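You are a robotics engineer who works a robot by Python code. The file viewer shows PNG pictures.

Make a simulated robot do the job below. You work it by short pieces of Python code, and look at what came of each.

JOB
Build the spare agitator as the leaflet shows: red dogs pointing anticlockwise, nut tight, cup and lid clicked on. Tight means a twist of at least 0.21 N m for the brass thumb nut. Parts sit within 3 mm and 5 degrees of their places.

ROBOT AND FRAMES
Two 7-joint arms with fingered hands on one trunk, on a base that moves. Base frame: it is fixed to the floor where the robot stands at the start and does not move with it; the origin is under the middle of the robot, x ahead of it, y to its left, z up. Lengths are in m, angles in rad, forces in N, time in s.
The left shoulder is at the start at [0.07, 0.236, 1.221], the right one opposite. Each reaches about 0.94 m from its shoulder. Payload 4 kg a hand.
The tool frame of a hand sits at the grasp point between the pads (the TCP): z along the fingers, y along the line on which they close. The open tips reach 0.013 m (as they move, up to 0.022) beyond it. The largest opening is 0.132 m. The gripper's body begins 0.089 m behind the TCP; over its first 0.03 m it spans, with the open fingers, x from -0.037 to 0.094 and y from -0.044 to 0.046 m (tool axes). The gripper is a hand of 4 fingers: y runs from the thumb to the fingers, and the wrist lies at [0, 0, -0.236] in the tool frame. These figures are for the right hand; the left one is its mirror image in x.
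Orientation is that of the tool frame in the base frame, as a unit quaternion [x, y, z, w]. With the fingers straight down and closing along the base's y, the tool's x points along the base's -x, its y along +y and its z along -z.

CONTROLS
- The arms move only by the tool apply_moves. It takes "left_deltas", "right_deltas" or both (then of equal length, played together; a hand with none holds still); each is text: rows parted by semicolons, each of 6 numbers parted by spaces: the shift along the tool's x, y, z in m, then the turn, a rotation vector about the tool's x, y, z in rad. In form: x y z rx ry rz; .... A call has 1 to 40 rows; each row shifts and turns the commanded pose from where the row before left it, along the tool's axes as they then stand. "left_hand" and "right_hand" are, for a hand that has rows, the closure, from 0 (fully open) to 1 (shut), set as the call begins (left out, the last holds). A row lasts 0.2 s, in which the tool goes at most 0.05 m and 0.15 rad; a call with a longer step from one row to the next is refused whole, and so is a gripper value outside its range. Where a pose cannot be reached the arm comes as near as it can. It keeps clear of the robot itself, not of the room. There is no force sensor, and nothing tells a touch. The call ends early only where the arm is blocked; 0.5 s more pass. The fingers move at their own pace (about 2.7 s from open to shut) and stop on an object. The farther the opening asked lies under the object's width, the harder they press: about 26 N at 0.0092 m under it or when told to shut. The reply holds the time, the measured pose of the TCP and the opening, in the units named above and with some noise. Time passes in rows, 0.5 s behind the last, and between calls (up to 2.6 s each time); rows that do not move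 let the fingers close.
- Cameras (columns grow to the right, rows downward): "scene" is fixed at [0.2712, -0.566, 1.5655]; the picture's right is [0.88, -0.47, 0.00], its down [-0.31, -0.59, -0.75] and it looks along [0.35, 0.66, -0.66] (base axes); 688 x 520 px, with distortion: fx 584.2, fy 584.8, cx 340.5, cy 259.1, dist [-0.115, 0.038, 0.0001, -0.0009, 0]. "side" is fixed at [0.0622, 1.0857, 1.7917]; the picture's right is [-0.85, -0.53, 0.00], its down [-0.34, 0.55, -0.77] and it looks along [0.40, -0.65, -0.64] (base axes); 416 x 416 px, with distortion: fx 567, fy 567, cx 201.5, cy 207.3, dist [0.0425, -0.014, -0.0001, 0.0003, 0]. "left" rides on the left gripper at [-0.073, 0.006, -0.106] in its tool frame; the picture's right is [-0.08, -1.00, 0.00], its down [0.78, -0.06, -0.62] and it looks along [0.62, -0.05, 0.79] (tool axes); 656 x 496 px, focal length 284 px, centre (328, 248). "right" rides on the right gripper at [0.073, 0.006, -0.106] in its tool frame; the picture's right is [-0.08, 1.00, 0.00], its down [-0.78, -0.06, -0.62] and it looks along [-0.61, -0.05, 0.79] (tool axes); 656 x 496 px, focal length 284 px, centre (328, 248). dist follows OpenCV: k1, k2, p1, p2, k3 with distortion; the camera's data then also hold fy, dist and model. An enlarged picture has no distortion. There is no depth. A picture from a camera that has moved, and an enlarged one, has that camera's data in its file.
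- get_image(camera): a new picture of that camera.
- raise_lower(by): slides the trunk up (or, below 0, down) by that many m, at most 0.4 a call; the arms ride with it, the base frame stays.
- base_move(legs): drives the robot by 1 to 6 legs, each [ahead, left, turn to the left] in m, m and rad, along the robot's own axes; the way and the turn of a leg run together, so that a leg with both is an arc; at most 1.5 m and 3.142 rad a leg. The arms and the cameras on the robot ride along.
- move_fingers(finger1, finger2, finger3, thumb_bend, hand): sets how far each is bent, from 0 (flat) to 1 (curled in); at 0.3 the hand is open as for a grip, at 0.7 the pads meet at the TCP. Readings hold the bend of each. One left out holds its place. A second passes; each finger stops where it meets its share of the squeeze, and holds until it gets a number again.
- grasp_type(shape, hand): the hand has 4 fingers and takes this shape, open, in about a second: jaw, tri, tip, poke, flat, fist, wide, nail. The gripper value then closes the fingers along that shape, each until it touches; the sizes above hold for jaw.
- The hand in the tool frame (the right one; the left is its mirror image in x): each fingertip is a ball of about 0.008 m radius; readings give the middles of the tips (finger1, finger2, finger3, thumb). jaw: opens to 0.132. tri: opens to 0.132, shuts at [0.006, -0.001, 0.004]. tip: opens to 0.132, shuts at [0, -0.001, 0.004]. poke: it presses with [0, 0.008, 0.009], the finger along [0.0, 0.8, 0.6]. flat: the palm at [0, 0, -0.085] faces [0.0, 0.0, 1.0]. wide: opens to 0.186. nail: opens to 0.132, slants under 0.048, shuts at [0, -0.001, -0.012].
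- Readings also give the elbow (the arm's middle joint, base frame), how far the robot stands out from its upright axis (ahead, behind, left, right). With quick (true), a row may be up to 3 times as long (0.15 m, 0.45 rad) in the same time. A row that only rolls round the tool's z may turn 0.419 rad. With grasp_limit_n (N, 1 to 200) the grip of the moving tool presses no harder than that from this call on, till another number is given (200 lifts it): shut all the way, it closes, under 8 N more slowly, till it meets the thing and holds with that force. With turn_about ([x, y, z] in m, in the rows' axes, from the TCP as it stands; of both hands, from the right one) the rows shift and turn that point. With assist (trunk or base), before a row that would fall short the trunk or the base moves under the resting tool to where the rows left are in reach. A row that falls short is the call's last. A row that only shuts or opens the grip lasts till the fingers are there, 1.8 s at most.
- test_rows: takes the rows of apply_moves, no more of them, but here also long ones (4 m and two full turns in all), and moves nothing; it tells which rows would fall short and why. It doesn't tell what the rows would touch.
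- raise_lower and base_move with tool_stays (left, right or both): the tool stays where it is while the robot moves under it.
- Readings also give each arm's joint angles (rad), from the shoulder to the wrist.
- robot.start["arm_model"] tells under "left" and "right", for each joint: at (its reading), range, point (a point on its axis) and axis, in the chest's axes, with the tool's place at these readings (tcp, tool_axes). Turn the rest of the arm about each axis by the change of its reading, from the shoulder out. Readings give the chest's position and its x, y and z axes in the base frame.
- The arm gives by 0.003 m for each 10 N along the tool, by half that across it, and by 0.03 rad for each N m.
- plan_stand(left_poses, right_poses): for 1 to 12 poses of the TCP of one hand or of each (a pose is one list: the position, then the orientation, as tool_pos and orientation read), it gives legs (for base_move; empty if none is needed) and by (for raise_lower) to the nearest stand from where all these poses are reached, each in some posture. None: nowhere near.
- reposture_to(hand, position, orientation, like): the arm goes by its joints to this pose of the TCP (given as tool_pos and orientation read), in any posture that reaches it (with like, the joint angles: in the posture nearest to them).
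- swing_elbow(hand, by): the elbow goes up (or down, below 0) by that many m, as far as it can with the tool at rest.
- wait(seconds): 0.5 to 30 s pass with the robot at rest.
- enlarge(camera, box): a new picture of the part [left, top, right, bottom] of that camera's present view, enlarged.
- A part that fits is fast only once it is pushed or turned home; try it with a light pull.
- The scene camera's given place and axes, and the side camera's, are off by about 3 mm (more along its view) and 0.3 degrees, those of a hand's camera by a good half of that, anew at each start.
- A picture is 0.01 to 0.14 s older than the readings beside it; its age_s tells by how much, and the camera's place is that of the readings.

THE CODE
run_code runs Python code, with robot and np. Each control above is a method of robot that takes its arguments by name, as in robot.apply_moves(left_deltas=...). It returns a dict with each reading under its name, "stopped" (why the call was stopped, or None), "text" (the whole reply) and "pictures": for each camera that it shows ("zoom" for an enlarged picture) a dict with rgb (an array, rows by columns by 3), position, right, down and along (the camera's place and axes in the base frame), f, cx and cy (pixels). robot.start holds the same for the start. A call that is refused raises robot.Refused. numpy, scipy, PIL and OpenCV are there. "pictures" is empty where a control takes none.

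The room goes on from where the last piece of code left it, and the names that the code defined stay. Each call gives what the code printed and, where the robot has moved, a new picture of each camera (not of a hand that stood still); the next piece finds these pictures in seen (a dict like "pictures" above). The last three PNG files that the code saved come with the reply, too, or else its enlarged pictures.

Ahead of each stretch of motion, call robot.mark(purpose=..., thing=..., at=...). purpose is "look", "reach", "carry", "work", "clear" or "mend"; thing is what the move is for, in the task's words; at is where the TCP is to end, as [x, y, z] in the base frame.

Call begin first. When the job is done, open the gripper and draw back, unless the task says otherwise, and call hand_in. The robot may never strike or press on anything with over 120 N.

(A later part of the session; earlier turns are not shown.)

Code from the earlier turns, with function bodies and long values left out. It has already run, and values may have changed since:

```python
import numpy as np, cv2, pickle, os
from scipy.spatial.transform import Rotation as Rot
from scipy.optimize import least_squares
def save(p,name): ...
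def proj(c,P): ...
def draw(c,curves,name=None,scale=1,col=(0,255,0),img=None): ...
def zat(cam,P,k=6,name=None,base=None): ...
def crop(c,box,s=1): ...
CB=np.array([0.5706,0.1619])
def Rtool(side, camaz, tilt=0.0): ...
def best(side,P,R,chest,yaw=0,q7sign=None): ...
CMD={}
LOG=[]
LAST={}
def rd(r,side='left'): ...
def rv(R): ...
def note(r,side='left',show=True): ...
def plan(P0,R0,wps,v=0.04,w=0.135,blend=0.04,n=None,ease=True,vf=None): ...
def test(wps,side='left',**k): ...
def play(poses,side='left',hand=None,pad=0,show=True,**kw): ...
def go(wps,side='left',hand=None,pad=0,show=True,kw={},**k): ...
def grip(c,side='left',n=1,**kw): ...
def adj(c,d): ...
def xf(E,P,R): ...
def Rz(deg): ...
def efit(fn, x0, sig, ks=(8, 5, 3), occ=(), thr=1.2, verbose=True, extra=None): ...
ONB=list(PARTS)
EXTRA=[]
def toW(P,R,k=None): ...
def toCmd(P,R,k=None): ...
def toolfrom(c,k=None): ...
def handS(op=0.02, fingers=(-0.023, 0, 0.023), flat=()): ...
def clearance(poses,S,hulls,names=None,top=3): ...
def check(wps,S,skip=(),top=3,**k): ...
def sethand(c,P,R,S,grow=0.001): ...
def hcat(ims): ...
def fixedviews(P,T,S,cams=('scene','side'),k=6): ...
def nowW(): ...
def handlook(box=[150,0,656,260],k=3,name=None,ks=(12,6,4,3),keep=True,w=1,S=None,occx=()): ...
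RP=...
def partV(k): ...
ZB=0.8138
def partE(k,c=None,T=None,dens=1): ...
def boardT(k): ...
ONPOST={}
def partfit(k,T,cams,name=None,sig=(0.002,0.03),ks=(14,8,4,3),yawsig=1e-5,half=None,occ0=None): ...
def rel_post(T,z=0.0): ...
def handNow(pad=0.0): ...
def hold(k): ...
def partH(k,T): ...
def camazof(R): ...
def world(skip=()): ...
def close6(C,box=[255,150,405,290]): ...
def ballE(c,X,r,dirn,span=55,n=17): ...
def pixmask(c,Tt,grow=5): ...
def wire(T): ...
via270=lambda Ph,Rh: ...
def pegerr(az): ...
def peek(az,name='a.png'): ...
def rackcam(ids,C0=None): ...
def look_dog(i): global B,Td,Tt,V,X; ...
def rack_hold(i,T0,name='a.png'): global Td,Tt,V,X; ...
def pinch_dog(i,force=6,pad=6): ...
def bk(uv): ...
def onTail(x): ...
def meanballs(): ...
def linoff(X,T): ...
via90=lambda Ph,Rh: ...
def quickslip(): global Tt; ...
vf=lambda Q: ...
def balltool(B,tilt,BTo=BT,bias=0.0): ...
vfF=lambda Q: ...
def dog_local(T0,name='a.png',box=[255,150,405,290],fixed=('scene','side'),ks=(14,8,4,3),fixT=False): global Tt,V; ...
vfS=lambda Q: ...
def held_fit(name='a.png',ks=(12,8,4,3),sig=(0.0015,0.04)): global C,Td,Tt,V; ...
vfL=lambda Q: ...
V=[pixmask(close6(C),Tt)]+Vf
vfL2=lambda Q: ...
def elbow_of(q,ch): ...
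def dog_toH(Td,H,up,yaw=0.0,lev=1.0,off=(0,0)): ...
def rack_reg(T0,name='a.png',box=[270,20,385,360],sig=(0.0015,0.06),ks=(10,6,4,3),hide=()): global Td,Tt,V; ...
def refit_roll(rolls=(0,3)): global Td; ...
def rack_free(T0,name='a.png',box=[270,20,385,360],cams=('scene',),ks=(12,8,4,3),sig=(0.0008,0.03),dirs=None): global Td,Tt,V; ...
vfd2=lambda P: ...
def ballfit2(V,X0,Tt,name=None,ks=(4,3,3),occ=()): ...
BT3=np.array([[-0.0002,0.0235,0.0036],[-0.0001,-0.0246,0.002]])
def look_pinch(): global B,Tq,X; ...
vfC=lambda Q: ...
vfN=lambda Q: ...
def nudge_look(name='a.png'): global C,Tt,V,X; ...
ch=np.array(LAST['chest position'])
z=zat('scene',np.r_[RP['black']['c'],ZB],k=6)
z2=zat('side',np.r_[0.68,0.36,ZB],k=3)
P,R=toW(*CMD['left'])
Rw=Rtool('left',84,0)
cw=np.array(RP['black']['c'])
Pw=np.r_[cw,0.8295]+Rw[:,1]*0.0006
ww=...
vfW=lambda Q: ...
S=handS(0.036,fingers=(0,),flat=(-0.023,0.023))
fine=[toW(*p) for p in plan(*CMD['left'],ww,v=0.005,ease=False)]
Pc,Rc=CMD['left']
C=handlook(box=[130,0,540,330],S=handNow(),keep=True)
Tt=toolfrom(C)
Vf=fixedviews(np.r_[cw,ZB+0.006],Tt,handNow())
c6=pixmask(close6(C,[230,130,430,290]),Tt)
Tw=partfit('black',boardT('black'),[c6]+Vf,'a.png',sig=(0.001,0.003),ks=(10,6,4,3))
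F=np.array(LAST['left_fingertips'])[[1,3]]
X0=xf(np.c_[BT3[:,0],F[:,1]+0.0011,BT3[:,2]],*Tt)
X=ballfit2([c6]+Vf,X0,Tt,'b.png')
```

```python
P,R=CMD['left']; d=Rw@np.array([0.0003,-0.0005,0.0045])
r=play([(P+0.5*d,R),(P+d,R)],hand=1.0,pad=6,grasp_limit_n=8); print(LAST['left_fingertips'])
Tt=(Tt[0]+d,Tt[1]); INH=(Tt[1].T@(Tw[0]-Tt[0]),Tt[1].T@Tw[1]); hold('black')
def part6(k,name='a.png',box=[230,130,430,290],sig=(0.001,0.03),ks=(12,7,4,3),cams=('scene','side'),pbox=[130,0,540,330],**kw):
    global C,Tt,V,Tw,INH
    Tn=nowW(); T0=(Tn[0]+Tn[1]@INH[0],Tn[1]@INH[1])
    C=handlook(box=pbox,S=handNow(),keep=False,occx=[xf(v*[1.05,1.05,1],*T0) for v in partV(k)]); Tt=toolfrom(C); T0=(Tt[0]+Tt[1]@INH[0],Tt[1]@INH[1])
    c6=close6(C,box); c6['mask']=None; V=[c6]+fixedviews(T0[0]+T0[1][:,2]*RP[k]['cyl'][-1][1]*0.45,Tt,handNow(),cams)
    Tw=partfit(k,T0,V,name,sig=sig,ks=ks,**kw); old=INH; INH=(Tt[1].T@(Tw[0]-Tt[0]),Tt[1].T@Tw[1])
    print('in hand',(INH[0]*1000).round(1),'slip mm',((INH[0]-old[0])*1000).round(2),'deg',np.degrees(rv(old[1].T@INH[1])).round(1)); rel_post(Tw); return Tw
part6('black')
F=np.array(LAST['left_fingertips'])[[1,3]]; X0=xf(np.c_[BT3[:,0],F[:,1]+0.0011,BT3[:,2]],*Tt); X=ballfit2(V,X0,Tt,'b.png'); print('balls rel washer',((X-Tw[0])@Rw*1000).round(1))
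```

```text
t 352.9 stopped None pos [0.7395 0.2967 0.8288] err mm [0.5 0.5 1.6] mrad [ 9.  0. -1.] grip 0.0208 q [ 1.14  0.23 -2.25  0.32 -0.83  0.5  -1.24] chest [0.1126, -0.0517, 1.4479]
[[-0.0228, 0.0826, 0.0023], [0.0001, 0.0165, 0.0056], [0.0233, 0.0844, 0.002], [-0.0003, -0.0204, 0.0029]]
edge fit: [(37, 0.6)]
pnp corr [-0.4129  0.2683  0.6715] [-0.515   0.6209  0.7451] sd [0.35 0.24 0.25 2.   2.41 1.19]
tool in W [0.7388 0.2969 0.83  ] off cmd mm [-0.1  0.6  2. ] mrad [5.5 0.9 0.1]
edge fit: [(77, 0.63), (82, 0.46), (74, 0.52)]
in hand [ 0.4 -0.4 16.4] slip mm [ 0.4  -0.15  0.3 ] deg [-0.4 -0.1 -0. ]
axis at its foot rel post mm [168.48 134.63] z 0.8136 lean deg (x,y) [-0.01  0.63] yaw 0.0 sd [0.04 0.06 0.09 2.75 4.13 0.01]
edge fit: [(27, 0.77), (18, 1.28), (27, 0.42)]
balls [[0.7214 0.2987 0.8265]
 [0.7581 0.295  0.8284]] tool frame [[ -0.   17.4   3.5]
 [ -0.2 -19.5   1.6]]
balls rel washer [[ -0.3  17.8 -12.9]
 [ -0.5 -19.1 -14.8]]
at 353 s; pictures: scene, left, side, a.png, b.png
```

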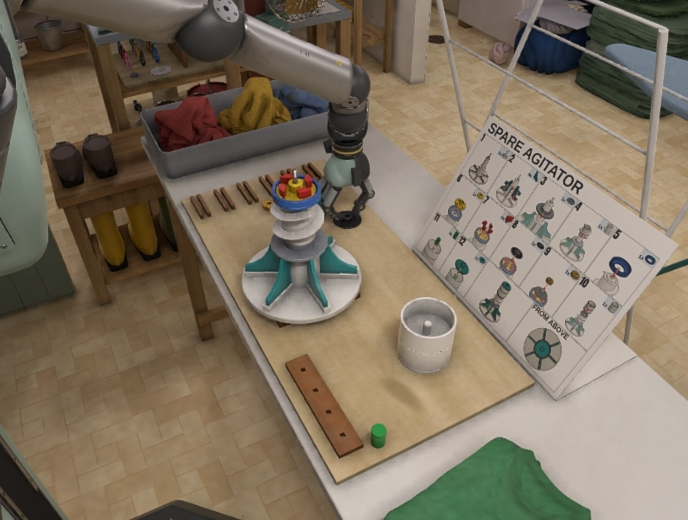

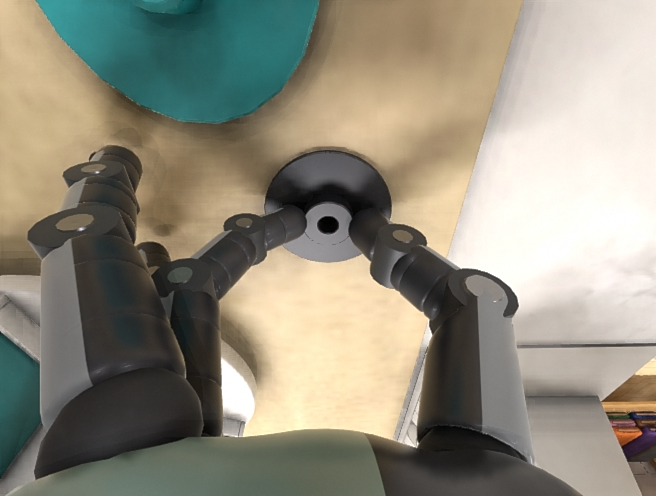

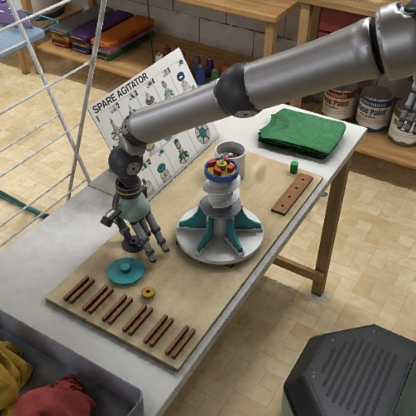

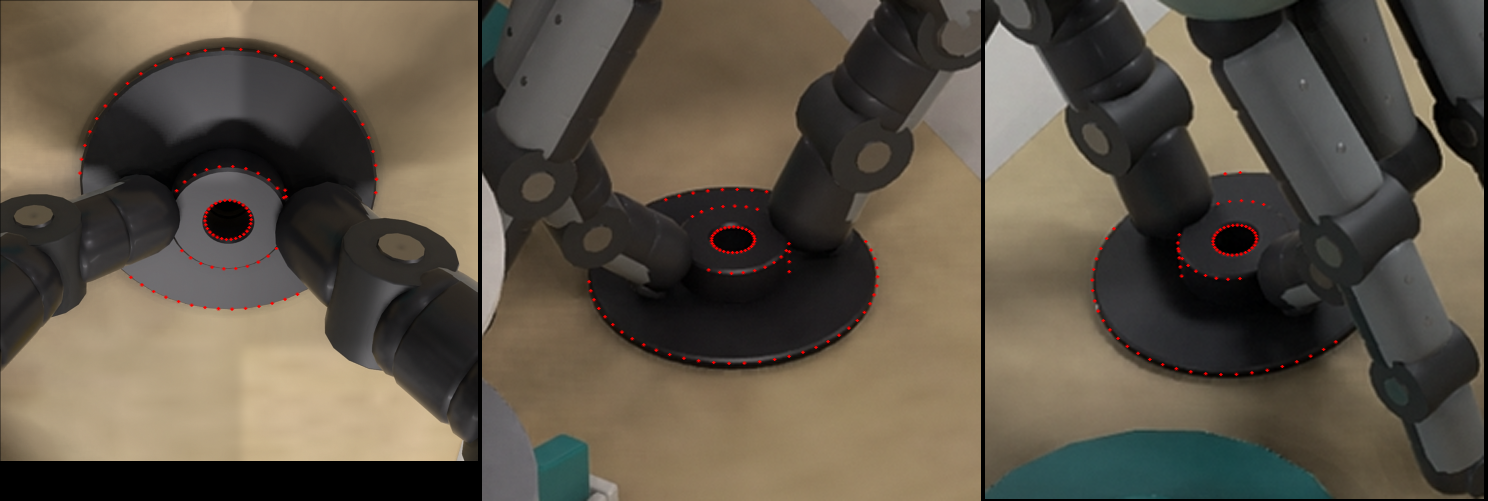

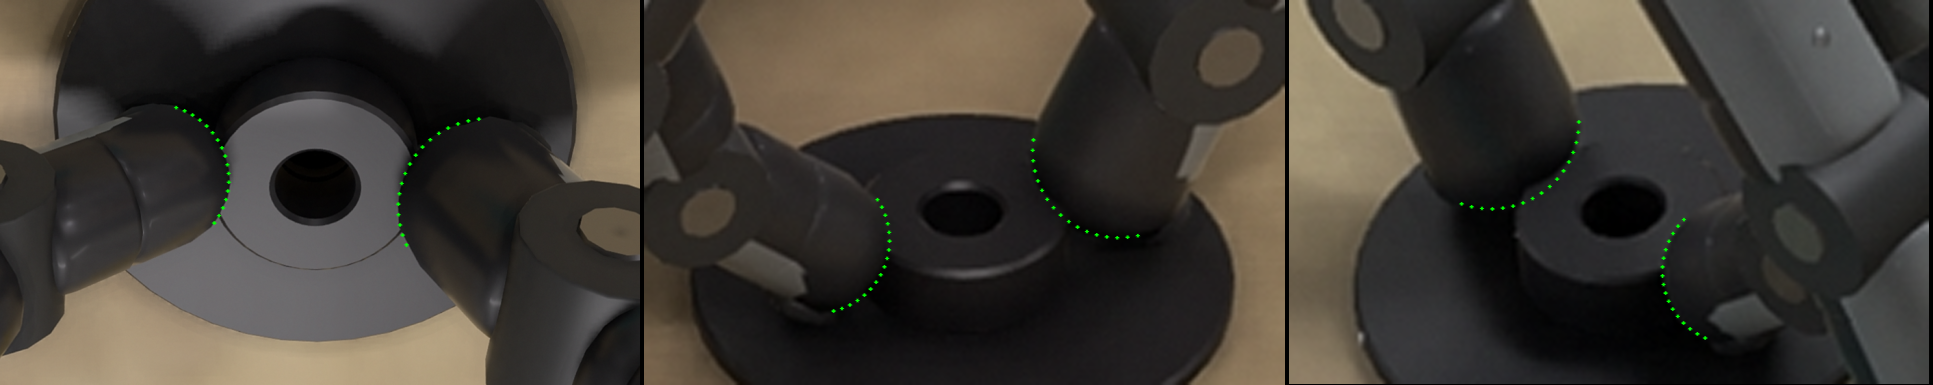

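```python
robot.mark(purpose='carry',thing='black washer',at=[float(CB[0]),float(CB[1]),1.0585])
cA=V[0]; P,R=CMD['left']; go([(P+[0,0,0.012],R)],v=0.005,pad=2); print(LAST['left_fingertips'])
part6('black')
cB=V[0]; h=min(cA['rgb'].shape[0],cB['rgb'].shape[0]); w_=min(cA['rgb'].shape[1],cB['rgb'].shape[1])
save(np.hstack([cA['rgb'][100:800,250:950],cB['rgb'][100:800,250:950]]),'b.png')
```

```text
t 354.6 stopped None pos [0.7375 0.2966 0.8406] err mm [-1.5  0.4  1.4] mrad [ 9.  0. -1.] grip 0.0 q [ 1.18  0.3  -2.14  0.45 -0.89  0.38 -1.28] chest [0.1128, -0.0515, 1.4479]
[[-0.0235, 0.1019, -0.0118], [-0.0001, 0.0062, 0.0048], [0.0229, 0.1017, -0.0122], [-0.0007, -0.0099, 0.0031]]
edge fit: [(44, 0.59)]
pnp corr [0.2049 0.2805 0.7046] [-0.6577  0.1847  0.5352] sd [0.38 0.25 0.26 1.92 2.42 0.95]
tool in W [0.7378 0.2968 0.8418] off cmd mm [-1.   0.5  1.8] mrad [ 5.4  0.4 -0.1]
edge fit: [(7, 0.44), (5, 0.73), (3, 2.59)]
in hand [ 0.7 -0.6 15.7] slip mm [ 0.31 -0.19 -0.67] deg [-0.8  2.2  0. ]
axis at its foot rel post mm [167.7  134.21] z 0.8262 lean deg (x,y) [2.2  1.46] yaw -0.0 sd [ 0.14  0.2   0.42 19.5  15.42  0.01]
at 355 s; pictures: scene, left, side, a.png, b.png
```

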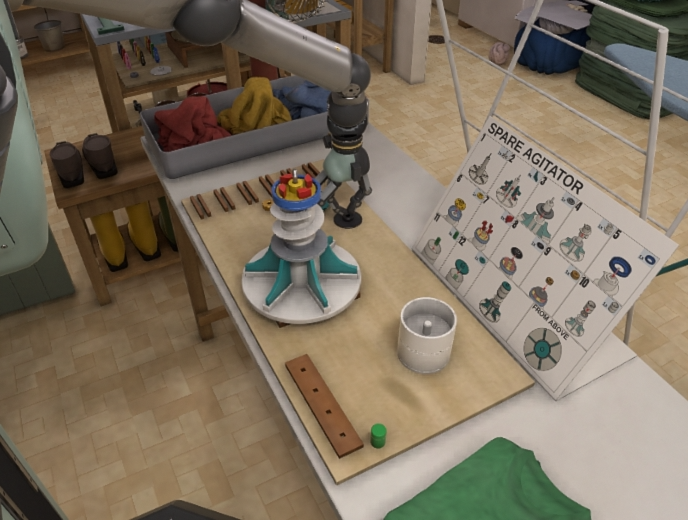

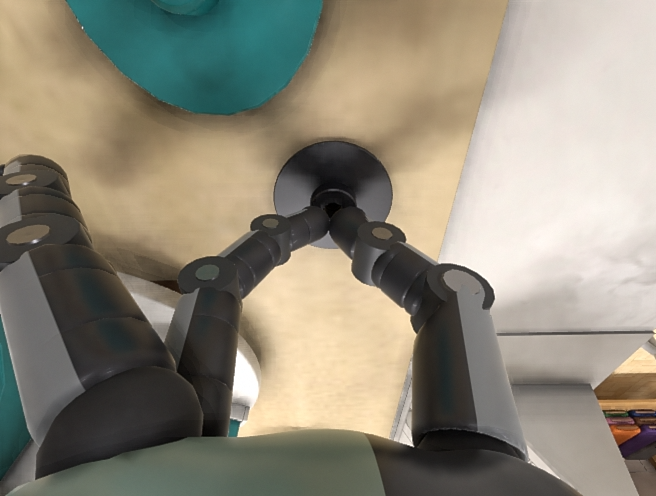

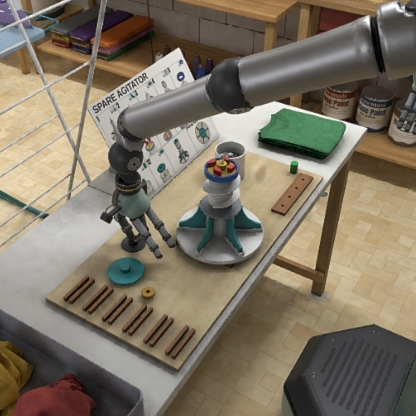

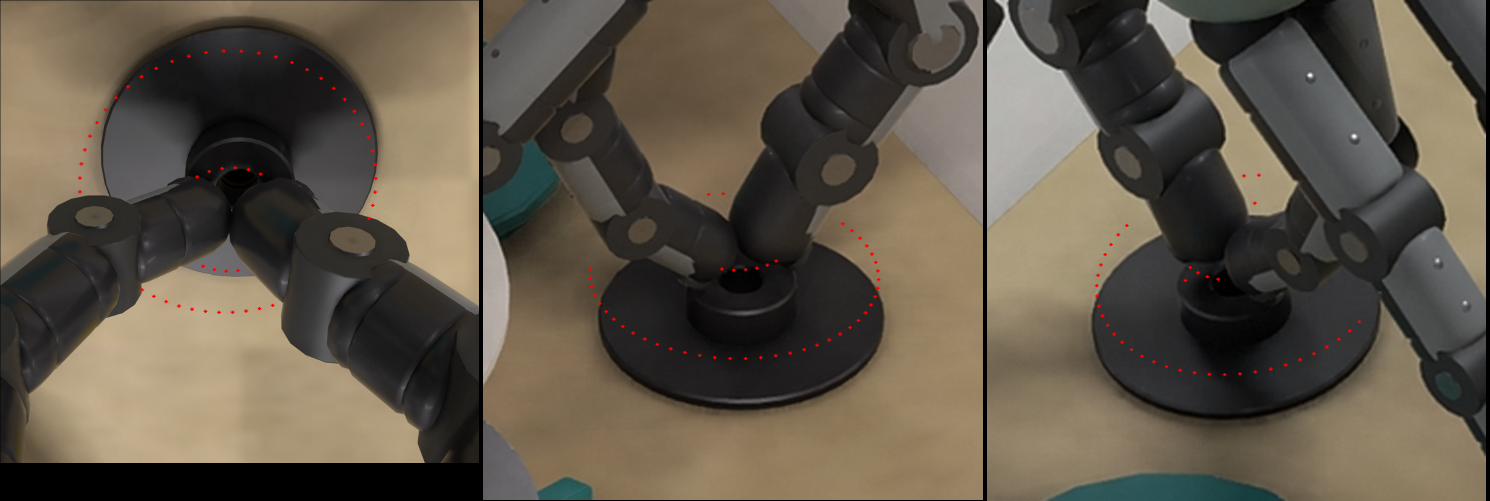

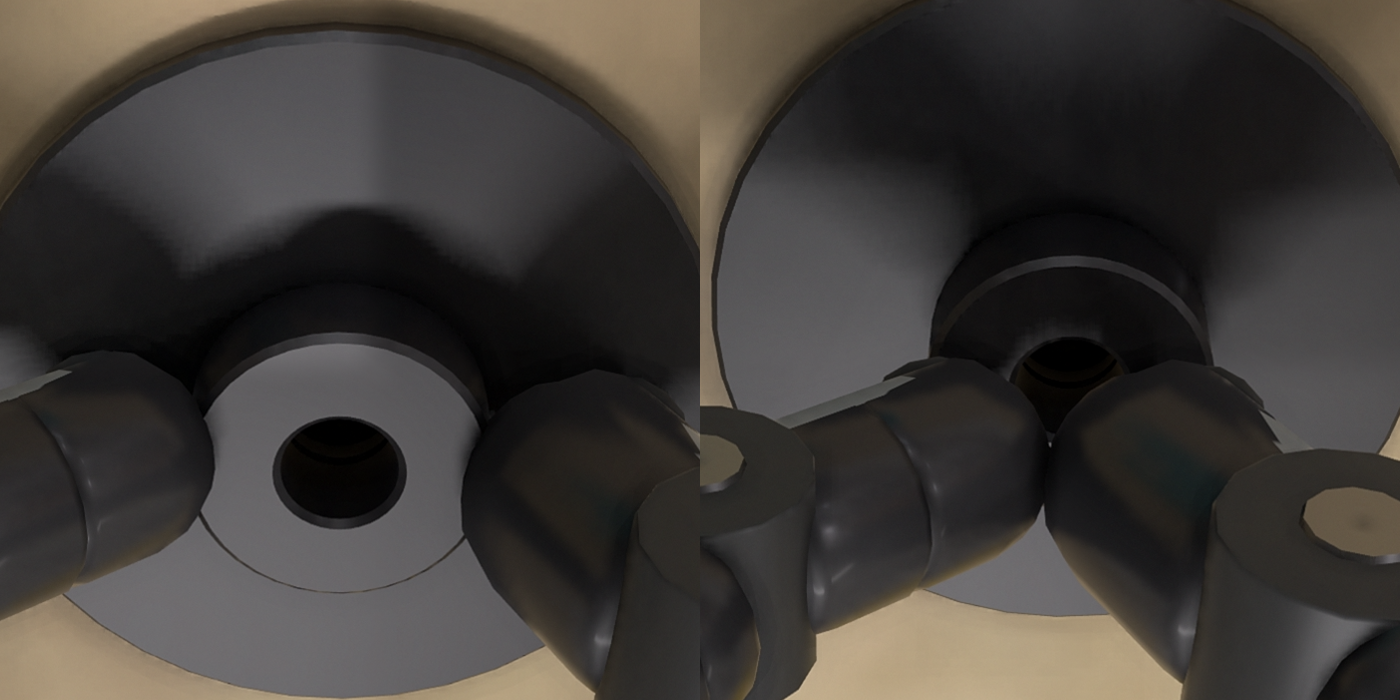

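```python
ONB.append('black') if 'black' not in ONB else None
Tn=nowW(); Vf=fixedviews(np.r_[cw,ZB+0.006],Tn,handNow()); ONB.remove('black')
Tw=partfit('black',boardT('black'),Vf,'a.png',sig=(0.001,0.002),ks=(10,6,4,3)); print(Tw[0],cw); ONB.append('black')
RP['black']['c']=tuple(Tw[0][:2]); cw=Tw[0][:2].copy()
Pc,Rc=CMD['left']; Rp=Rc@Rot.from_euler('x',-2.2,degrees=True).as_matrix()
Pg=LOG[-2]['cmd'][0]+np.r_[cw-[0.7391,0.2965],0]+Rw@np.array([0.0004,0.0,0])
print(Pg,Pc)
robot.mark(purpose='mend',thing='black washer (grip it lower on the hub)',at=(Pg-[0,0,0.002]).tolist())
play([(Pc,Rc),(Pc,Rc),(Pc,Rp),(Pg+[0,0,0.008],Rp),(Pg+[0,0,0.003],Rp),(Pg,Rp)],hand=0.765,grasp_limit_n=200); print(LAST['left_fingertips'])
def look_hub(k,name='b.png'):
    global C,Tt,V,Tw,X
    C=handlook(box=[130,0,540,330],S=handNow(),keep=False); Tt=toolfrom(C); T0=boardT(k)
    Vf=fixedviews(T0[0]+[0,0,0.008],Tt,handNow()); c6=close6(C,[230,130,430,290]); c6['mask']=None
    was=k in ONB
    if was: ONB.remove(k)
    E=partE(k,c6,T0); oc=partH(k,T0)
    Tw=partfit(k,T0,Vf,None,sig=(0.001,0.001),ks=(8,5,4,3)); oc=partH(k,Tw)
    x=efit(lambda x:[(adj(c6,x),partE(k,c6,Tw,dens=2))],np.zeros(6),[0.001]*3+[0.001]*3,(16,9,4,3),oc); c6=adj(c6,x); Tt=toolfrom(c6); V=[c6]+Vf
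    if was: ONB.append(k)
    F=np.array(LAST['left_fingertips'])[[1,3]]; X0=xf(np.c_[BT3[:,0],F[:,1]+0.0011,BT3[:,2]],*Tt); X=ballfit2(V,X0,Tt,name)
    Rl=Rtool('left',camazof(Tt[1]),0); print('part',Tw[0],'balls rel part (x,y,up)',((X-np.r_[Tw[0][:2],ZB])@Rl*[1000,1000,-1000]).round(1),'by tool',((X0-np.r_[Tw[0][:2],ZB])@Rl*[1000,1000,-1000]).round(1))
look_hub('black')
```

```text
edge fit: [(71, 0.62), (56, 0.76)]
[0.7405 0.2971 0.8134] [0.7389 0.2965]
[0.7404 0.2963 0.8272] [0.739  0.2962 0.8392]
t 357.1 stopped None pos [0.7412 0.2971 0.8311] err mm [0.8 0.8 3.9] mrad [ 7. -1.  5.] grip 0.0296 q [ 1.12  0.17 -2.54  0.24 -0.69  0.74 -1.02] chest [0.1122, -0.0514, 1.4477]
[[-0.0235, 0.1019, -0.0118], [-0.0003, 0.0237, 0.0061], [0.0223, 0.1032, -0.0115], [0.0001, -0.0245, 0.0039]]
edge fit: [(85, 0.8)]
pnp corr [-0.9942 -0.1289  0.1542] [ 0.4683 -0.788   4.0596] sd [0.31 0.17 0.21 1.56 2.21 0.8 ]
tool in W [0.7402 0.2969 0.8312] off cmd mm [0.1 0.5 3.2] mrad [ 5.1 -1.6  7.3]
edge fit: [(92, 0.46), (84, 0.44)]
edge fit: [(212, 0.44)]
edge fit: [(10, 1.07), (21, 0.62), (22, 0.57)]
balls [[0.7154 0.2996 0.8291]
 [0.7635 0.2948 0.8292]] tool frame [[  0.   24.5   3.8]
 [  0.1 -23.8   1.9]]
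part [0.7406 0.2966 0.814 ] balls rel part (x,y,up) [[ -0.5  25.3  15.3]
 [ -0.4 -23.   15.4]] by tool [[ -0.8  25.6  15.6]
 [ -0.7 -22.6  15.4]]
at 357 s; pictures: scene, left, side, a.png, b.png
```

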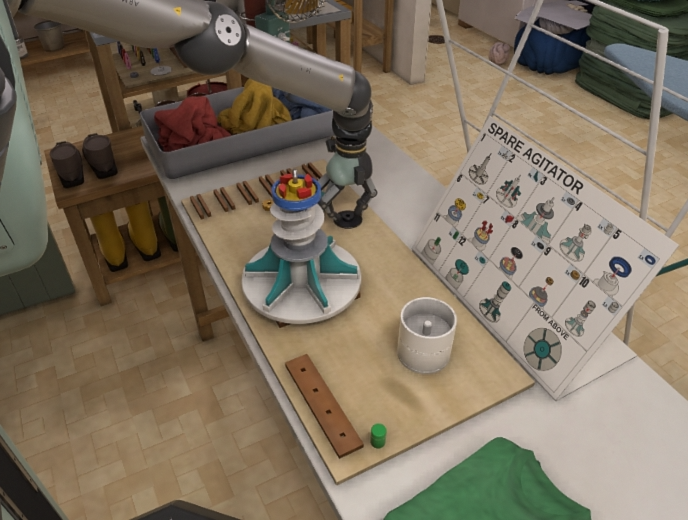

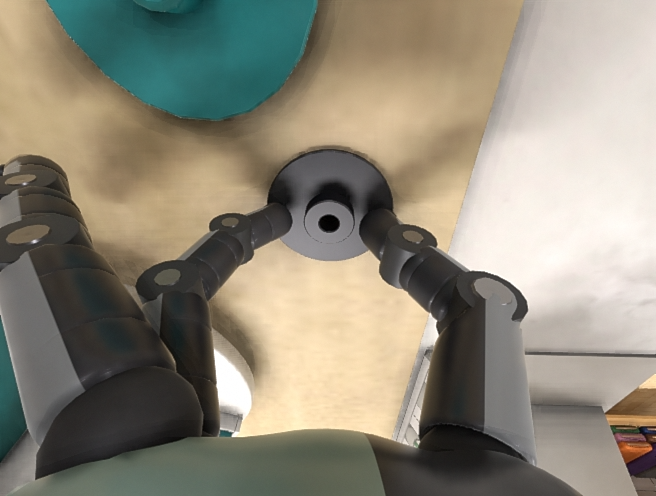

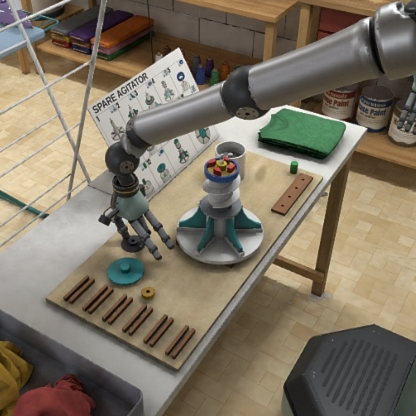

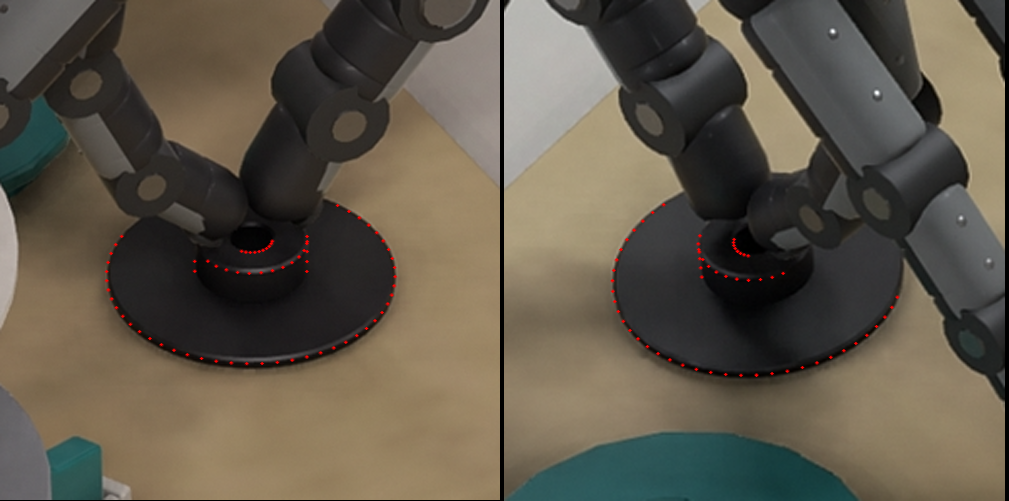

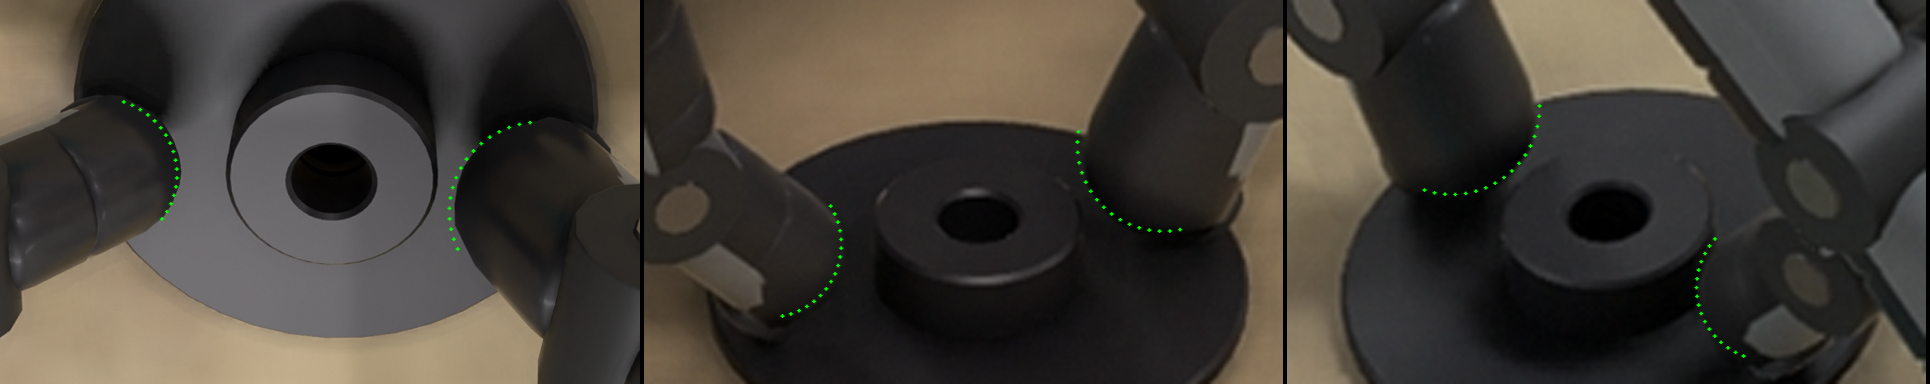

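```python
r=robot.raise_lower(by=-0.02,tool_stays='left'); note(r); print(r['text'][:300]); look_hub('black')
print(rd(LAST,'right')[0])
```

```text
t 358.1 stopped None pos [0.7422 0.2969 0.8296] err mm [1.8 0.6 2.4] mrad [ 5. -2.  7.] grip 0.0304 q [ 1.2   0.24 -2.36  0.39 -0.82  0.57 -1.15] chest [0.1131, -0.0529, 1.4284]
time_s: 358.1
left_tool_pos: [0.7422, 0.2969, 0.8296]
left_orientation: [-0.672, 0.74, 0.015, -0.01]
left_grip_width: 0.0304
left_shape: tip
left_bend: [0.01, 0.6, 0.01, 0.6]
left_fingertips: [[-0.0235, 0.1019, -0.0118], [-0.0003, 0.0237, 0.0061], [0.0223, 0.1032, -0.0115], [0.0003, -0.0243, 0.0023]
edge fit: [(65, 0.68)]
pnp corr [-0.6674  0.5827  1.1109] [-0.4055  0.2445  1.6635] sd [0.36 0.18 0.22 1.63 2.42 0.85]
tool in W [0.741  0.2974 0.831 ] off cmd mm [0.9 1.  3. ] mrad [ 3.2 -1.5  6.8]
edge fit: [(94, 0.41), (83, 0.35)]
edge fit: [(212, 0.44)]
edge fit: [(4, 1.2), (19, 0.5), (23, 0.51)]
balls [[0.7161 0.3001 0.8288]
 [0.7644 0.2957 0.8291]] tool frame [[  0.   24.5   3.8]
 [ -0.3 -23.9   1.7]]
part [0.7415 0.297  0.814 ] balls rel part (x,y,up) [[ -0.6  25.5  15. ]
 [ -0.9 -22.9  15.3]] by tool [[ -0.8  25.8  15.3]
 [ -0.7 -22.2  15.1]]
[ 0.288  -0.5107  0.8901]
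at 358 s; pictures: scene, right, side, b.png
```

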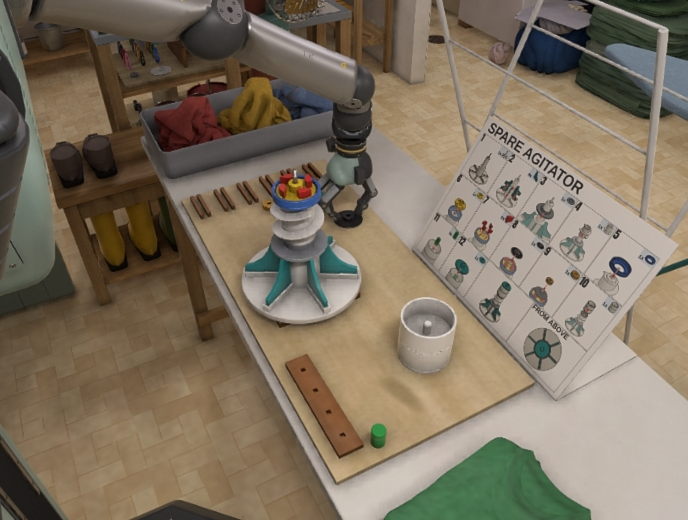

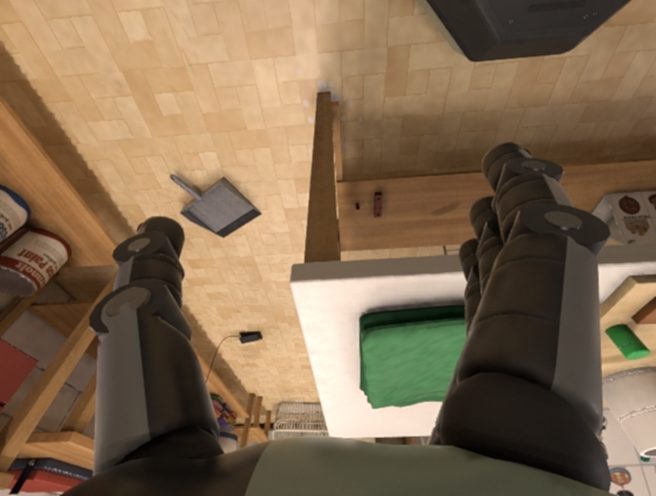

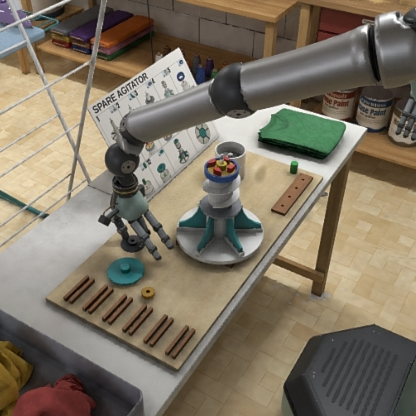

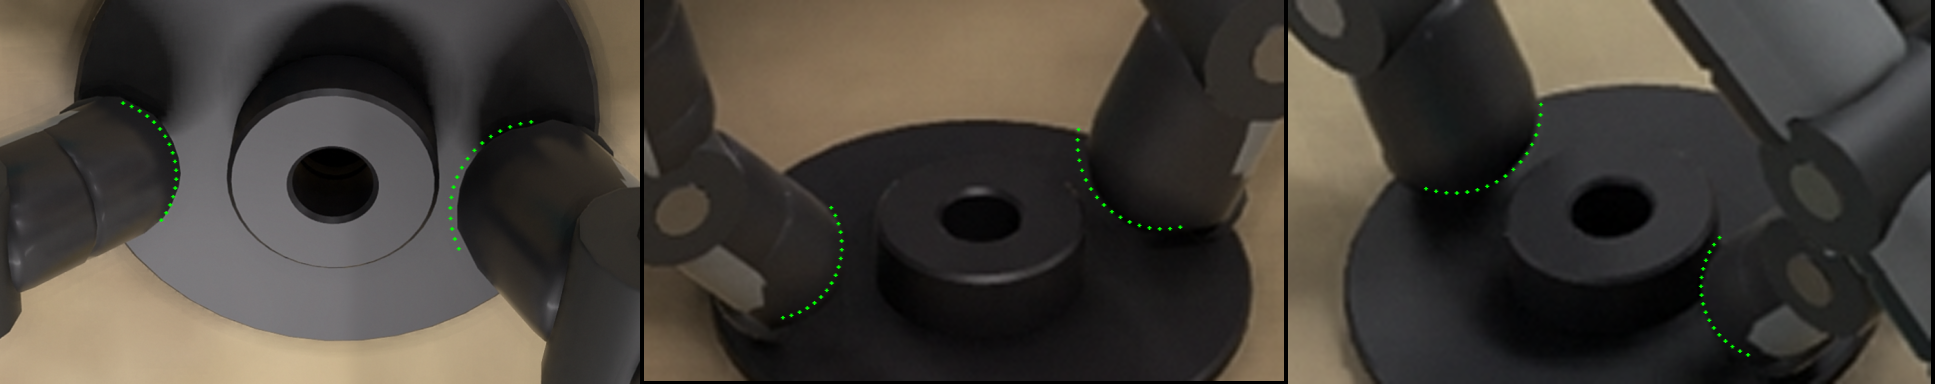

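```python
def gam(c,g=0.45): return np.clip((np.asarray(c['rgb'])/255.)**g*300-30,0,255).astype(np.uint8)
rows=[]
for j in range(2):
    ims=[]
    for c in V:
        u=proj(c,X[j]-[0,0,0.003])[0]; h=0.02*c['f']/np.linalg.norm(X[j]-c['position']); cc=crop(c,[u[0]-h,u[1]-h*0.85,u[0]+h,u[1]+h*0.85],310/h); ims.append(gam(cc))
    rows.append(hcat(ims))
w_=min(r_.shape[1] for r_ in rows); save(np.vstack([r_[:,:w_] for r_ in rows]),'a.png')
```

```text
at 358 s; pictures: a.png
```

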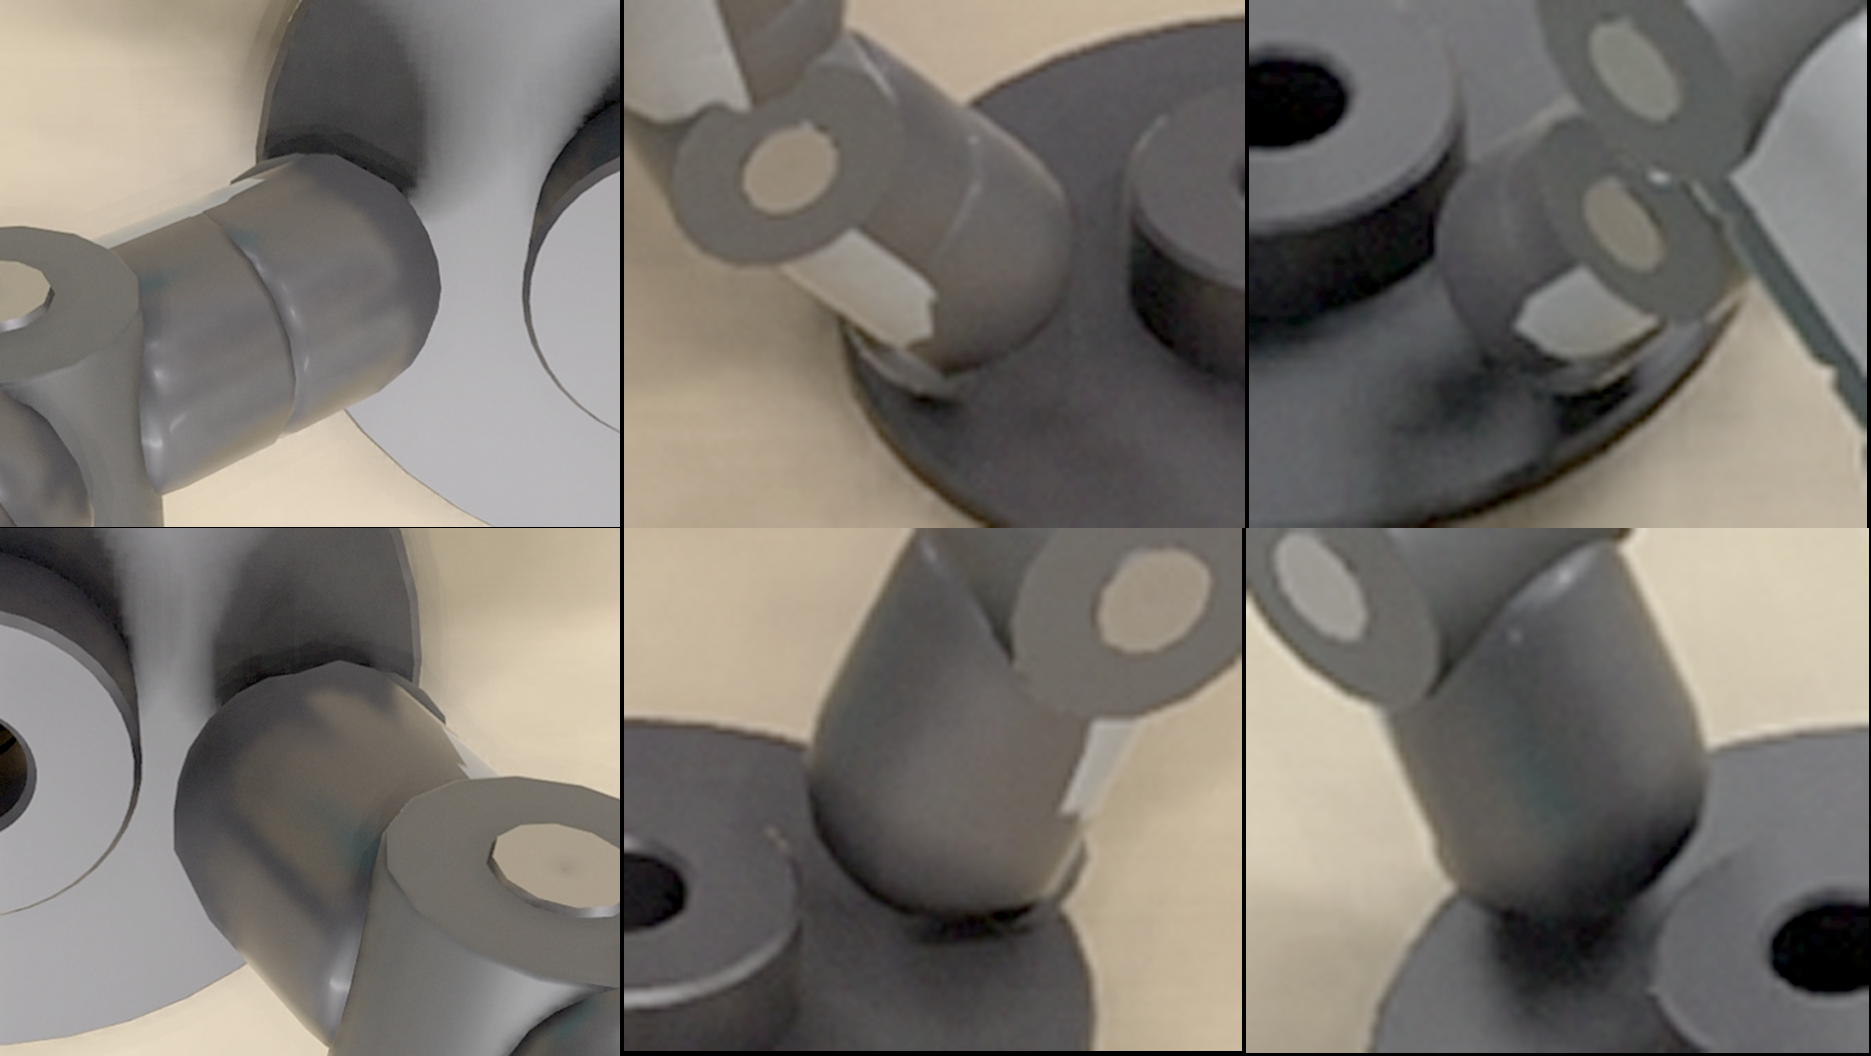

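```python
RP['black']['c']=tuple(Tw[0][:2]); cw=Tw[0][:2].copy()
Pc,Rc=CMD['left']; R0=Rc@Rot.from_euler('x',2.2,degrees=True).as_matrix()
play([(Pc+[0,0,0.004],Rc),(Pc+[0,0,0.01],R0),(Pc+[0,0,0.013],R0)])
r=robot.grasp_type(shape='nail',hand='left'); note(r); print(r['left_fingertips'],r['left_bend'])
r=grip(0.74,n=1,grasp_limit_n=200); print(r['left_fingertips'],r['left_bend'])
```

```text
t 359.2 stopped None pos [0.7416 0.2967 0.8419] err mm [1.2 0.4 1.7] mrad [0. 4. 6.] grip 0.03 q [ 1.26  0.36 -2.21  0.61 -0.86  0.38 -1.18] chest [0.1126, -0.053, 1.4294]
t 360.1 stopped None pos [0.7412 0.2971 0.8417] err mm [0.8 0.8 1.5] mrad [0. 4. 6.] grip 0.1304 q [ 1.26  0.36 -2.21  0.61 -0.86  0.38 -1.18] chest [0.1125, -0.0525, 1.4295]
[[-0.0235, 0.1019, -0.0118], [0.0001, 0.0728, 0.0058], [0.0223, 0.1032, -0.0115], [0.0008, -0.0721, 0.005]] [0.01, 0.31, 0.01, 0.33]
t 362.8 stopped None pos [0.7412 0.2971 0.8417] err mm [0.8 0.8 1.5] mrad [0. 4. 6.] grip 0.036 q [ 1.26  0.36 -2.21  0.61 -0.86  0.38 -1.18] chest [0.1125, -0.0525, 1.4295]
[[-0.0223, 0.102, -0.0115], [0.0001, 0.0245, -0.0106], [0.0232, 0.1018, -0.0114], [0.0001, -0.0302, -0.0116]] [0.01, 0.65, 0.01, 0.43]
at 363 s; pictures: scene, left, side
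```

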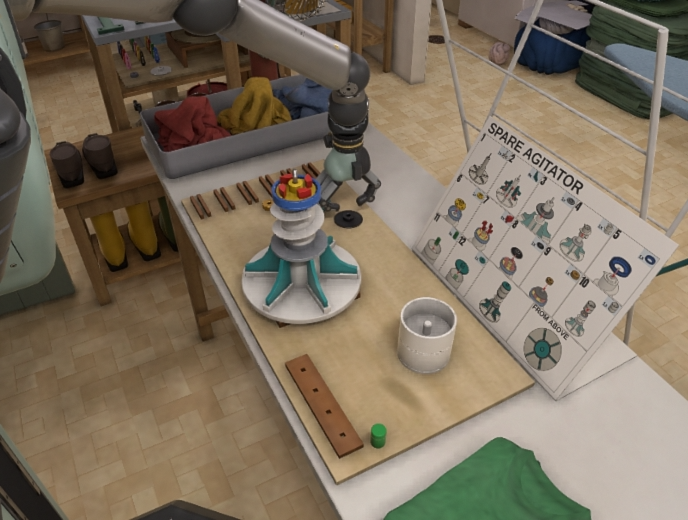

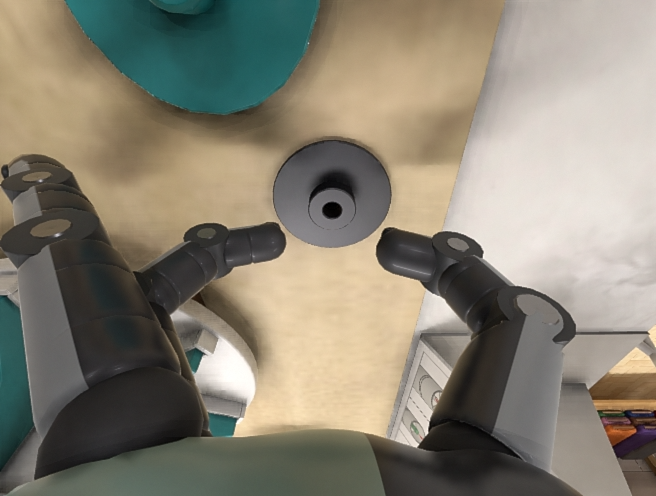

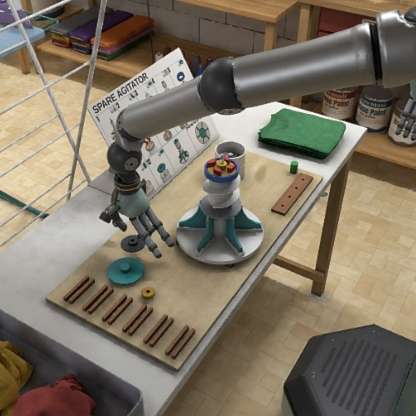

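```python
C=handlook(box=[130,0,540,330],S=handNow(),keep=False); Tt=toolfrom(C)
F=np.array(LAST['left_fingertips'])[[1,3]]; X0=xf(F,*Tt)
Vf=fixedviews(X0.mean(0),Tt,handNow()); c6=close6(C,[180,130,480,300]); c6['mask']=None; V=[c6]+Vf
CC=[]; rows=[]
for j in range(2):
    ims=[]
    for c in V:
        u=proj(c,X0[j]-[0,0,0.002])[0]; h=0.02*c['f']/np.linalg.norm(X0[j]-c['position']); cc=crop(c,[u[0]-h,u[1]-h*0.85,u[0]+h,u[1]+h*0.85],310/h); CC.append(cc); im=gam(cc)
        im=draw(cc,[X0[j][None]],img=np.ascontiguousarray(im)); ims.append(im[:520,:615])
    rows.append(np.hstack([np.pad(i,((0,520-i.shape[0]),(0,620-i.shape[1]),(0,0))) for i in ims]))
save(np.vstack(rows),'a.png'); print(X0)
```

```text
edge fit: [(105, 0.59)]
pnp corr [-1.8268 -0.0843  0.6071] [ 0.8442 -0.3     3.8028] sd [0.32 0.21 0.24 1.73 2.18 0.81]
tool in W [0.7393 0.297  0.8427] off cmd mm [-0.9  0.6  1.7] mrad [1.  2.2 8.1]
[[0.7149 0.2992 0.8534]
 [0.7694 0.294  0.8542]]
at 363 s; pictures: a.png
```

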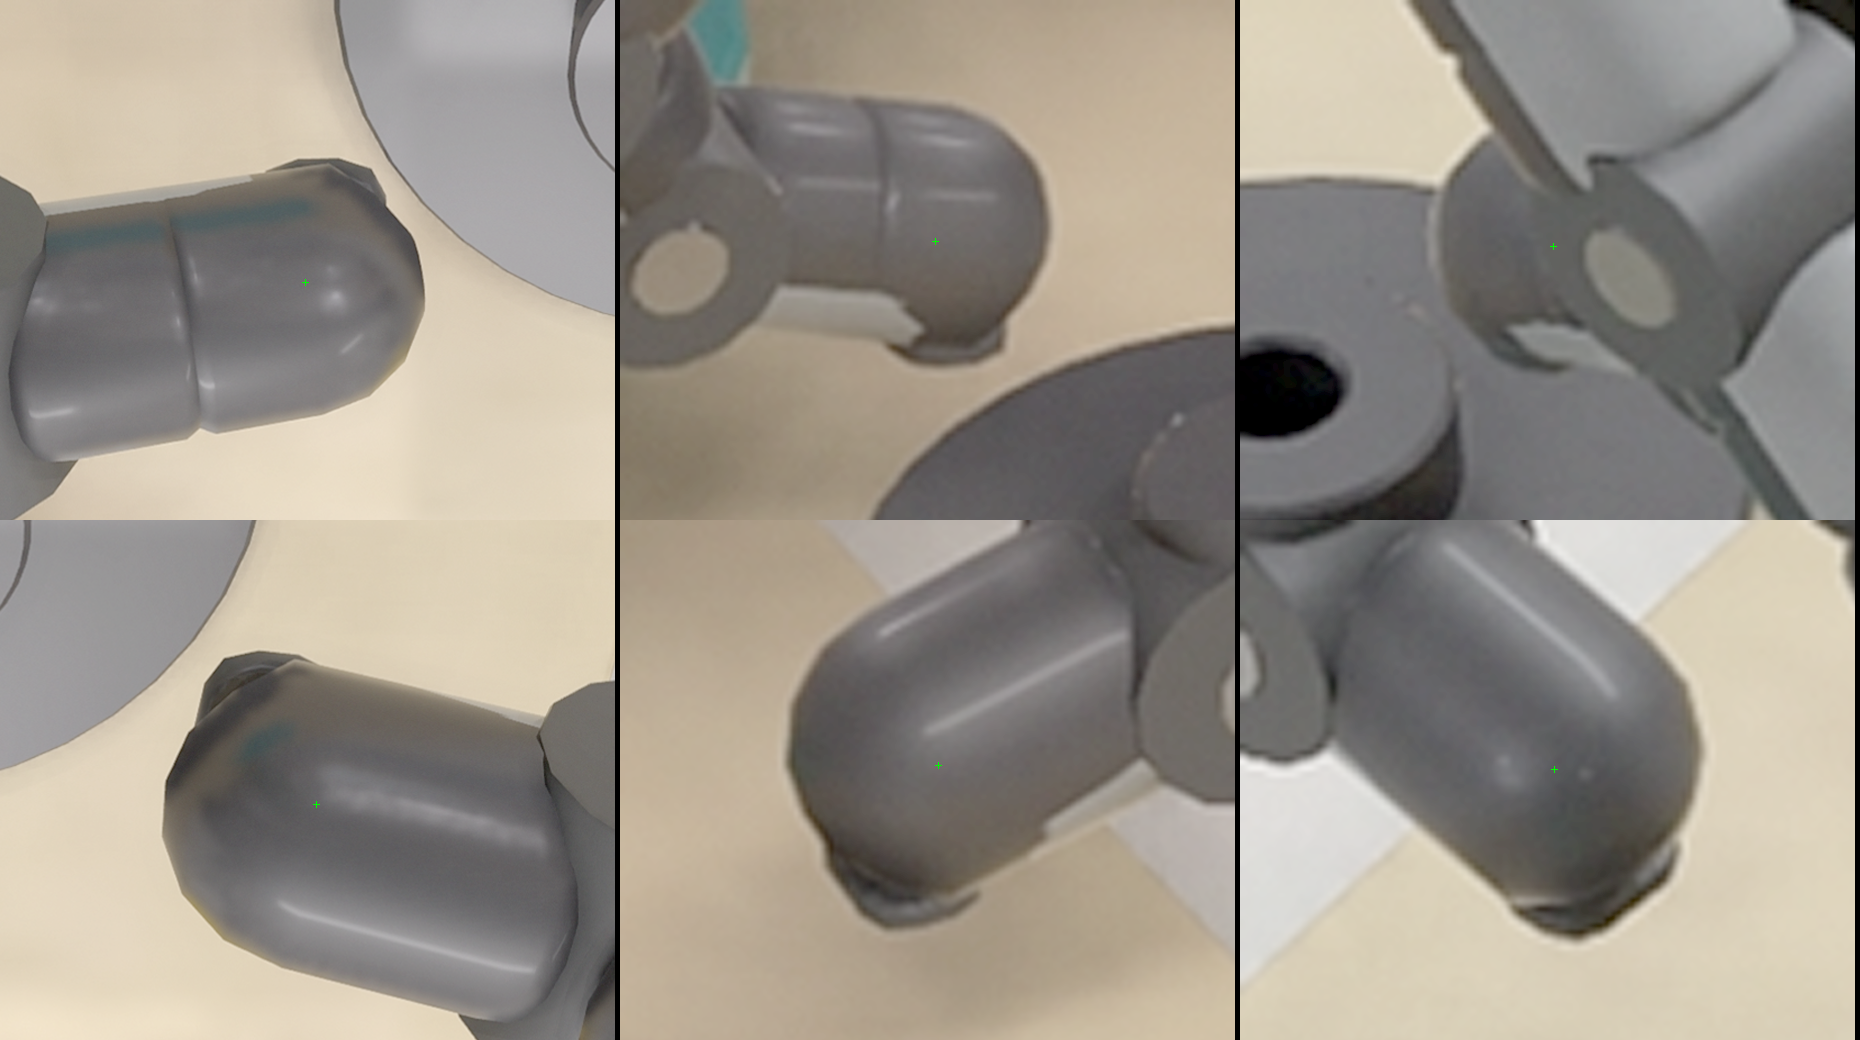

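```python
pts=[[[(270,170),(295,160),(320,157),(345,160),(365,168),(378,180),(385,197)],[(272,349),(290,358),(320,365),(350,363),(380,355)],[(250,350),(275,365),(315,370)]],
     [[(198,195),(203,165),(230,137),(265,131),(295,135),(312,143)],[(208,330),(235,390),(265,407),(310,402),(345,388),(358,377)],[(272,390),(300,410),(335,420),(365,412),(400,388),(428,362),(438,335)]]]
def ballfitN(V,X0,Tt):
    V=[dict(c,spheres=None,mask=None) for c in V]; dirs=[Tt[1]@np.array([0,-1,-0.3]),Tt[1]@np.array([0,1,-0.3])]
    def fn(x): return [(c,np.vstack([ballE(c,X0[j]+x[4*j:4*j+3],(0.0082,0.0098)[j]+x[4*j+3],dirs[j],span=60) for j in range(2)])) for c in V]
    x=efit(fn,np.zeros(8),[0.001,0.001,0.001,0.0002]*2,(12,7,4,3)); X=X0+x.reshape(2,4)[:,:3]; print('balls tool frame',((X-Tt[0])@Tt[1]*1000).round(1),'r',np.array([0.0082,0.0098])+x[[3,7]]); return X
X=ballfitN(V,X0,Tt); XB=(X-Tt[0])@Tt[1]
t_=np.linspace(0,2*np.pi,400)
for j,sg in ((0,-1),(1,1)):
    def disc(x): 
        ax=np.array([0,sg*np.cos(x[3]),np.sin(x[3])]); return XB[j]+np.array([x[0],sg*x[1],x[2]])+x[4]*np.cos(t_)[:,None]*ax+x[5]*np.sin(t_)[:,None]*np.array([1,0,0])
    def f(x):
        D=xf(disc(x),*Tt); return np.concatenate([np.linalg.norm(proj(CC[3*j+k],D)[None]-np.array(pts[j][k],float)[:,None],axis=2).min(1) for k in range(3)]+[[x[0]/0.0002,(x[4]-x[5])/0.0005]])
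    s=least_squares(f,[0,0,0.0095,0.3,0.005,0.005],x_scale=[0.001,0.001,0.001,0.1,0.001,0.001]); D=disc(s.x)-XB[j]; i=np.argmax(sg*D[:,1])
    print(j,'centre (x,inward,down) mm',(s.x[:3]*1000).round(1),'slant',np.degrees(s.x[3]).round(0),'radii',(s.x[4:]*1000).round(1),'res',np.abs(s.fun).mean().round(1),'front edge inward,down',(sg*D[i,1]*1000).round(1),(D[i,2]*1000).round(1),'lowest',(D[:,2].max()*1000).round(1))
```

```text
edge fit: [(31, 0.62), (33, 0.2), (29, 0.51)]
balls tool frame [[ -0.   25.1 -11.5]
 [ -0.  -30.3 -12.8]] r [0.0081 0.0097]
0 centre (x,inward,down) mm [ 0.  -0.1  7.3] slant 18.0 radii [5.3 5. ] res 1.2 front edge inward,down 5.0 9.0 lowest 9.0
1 centre (x,inward,down) mm [0.2 1.8 7.7] slant 26.0 radii [5.3 7. ] res 2.3 front edge inward,down 6.6 10.0 lowest 10.0
at 363 s; pictures: none, as the robot has not moved
```

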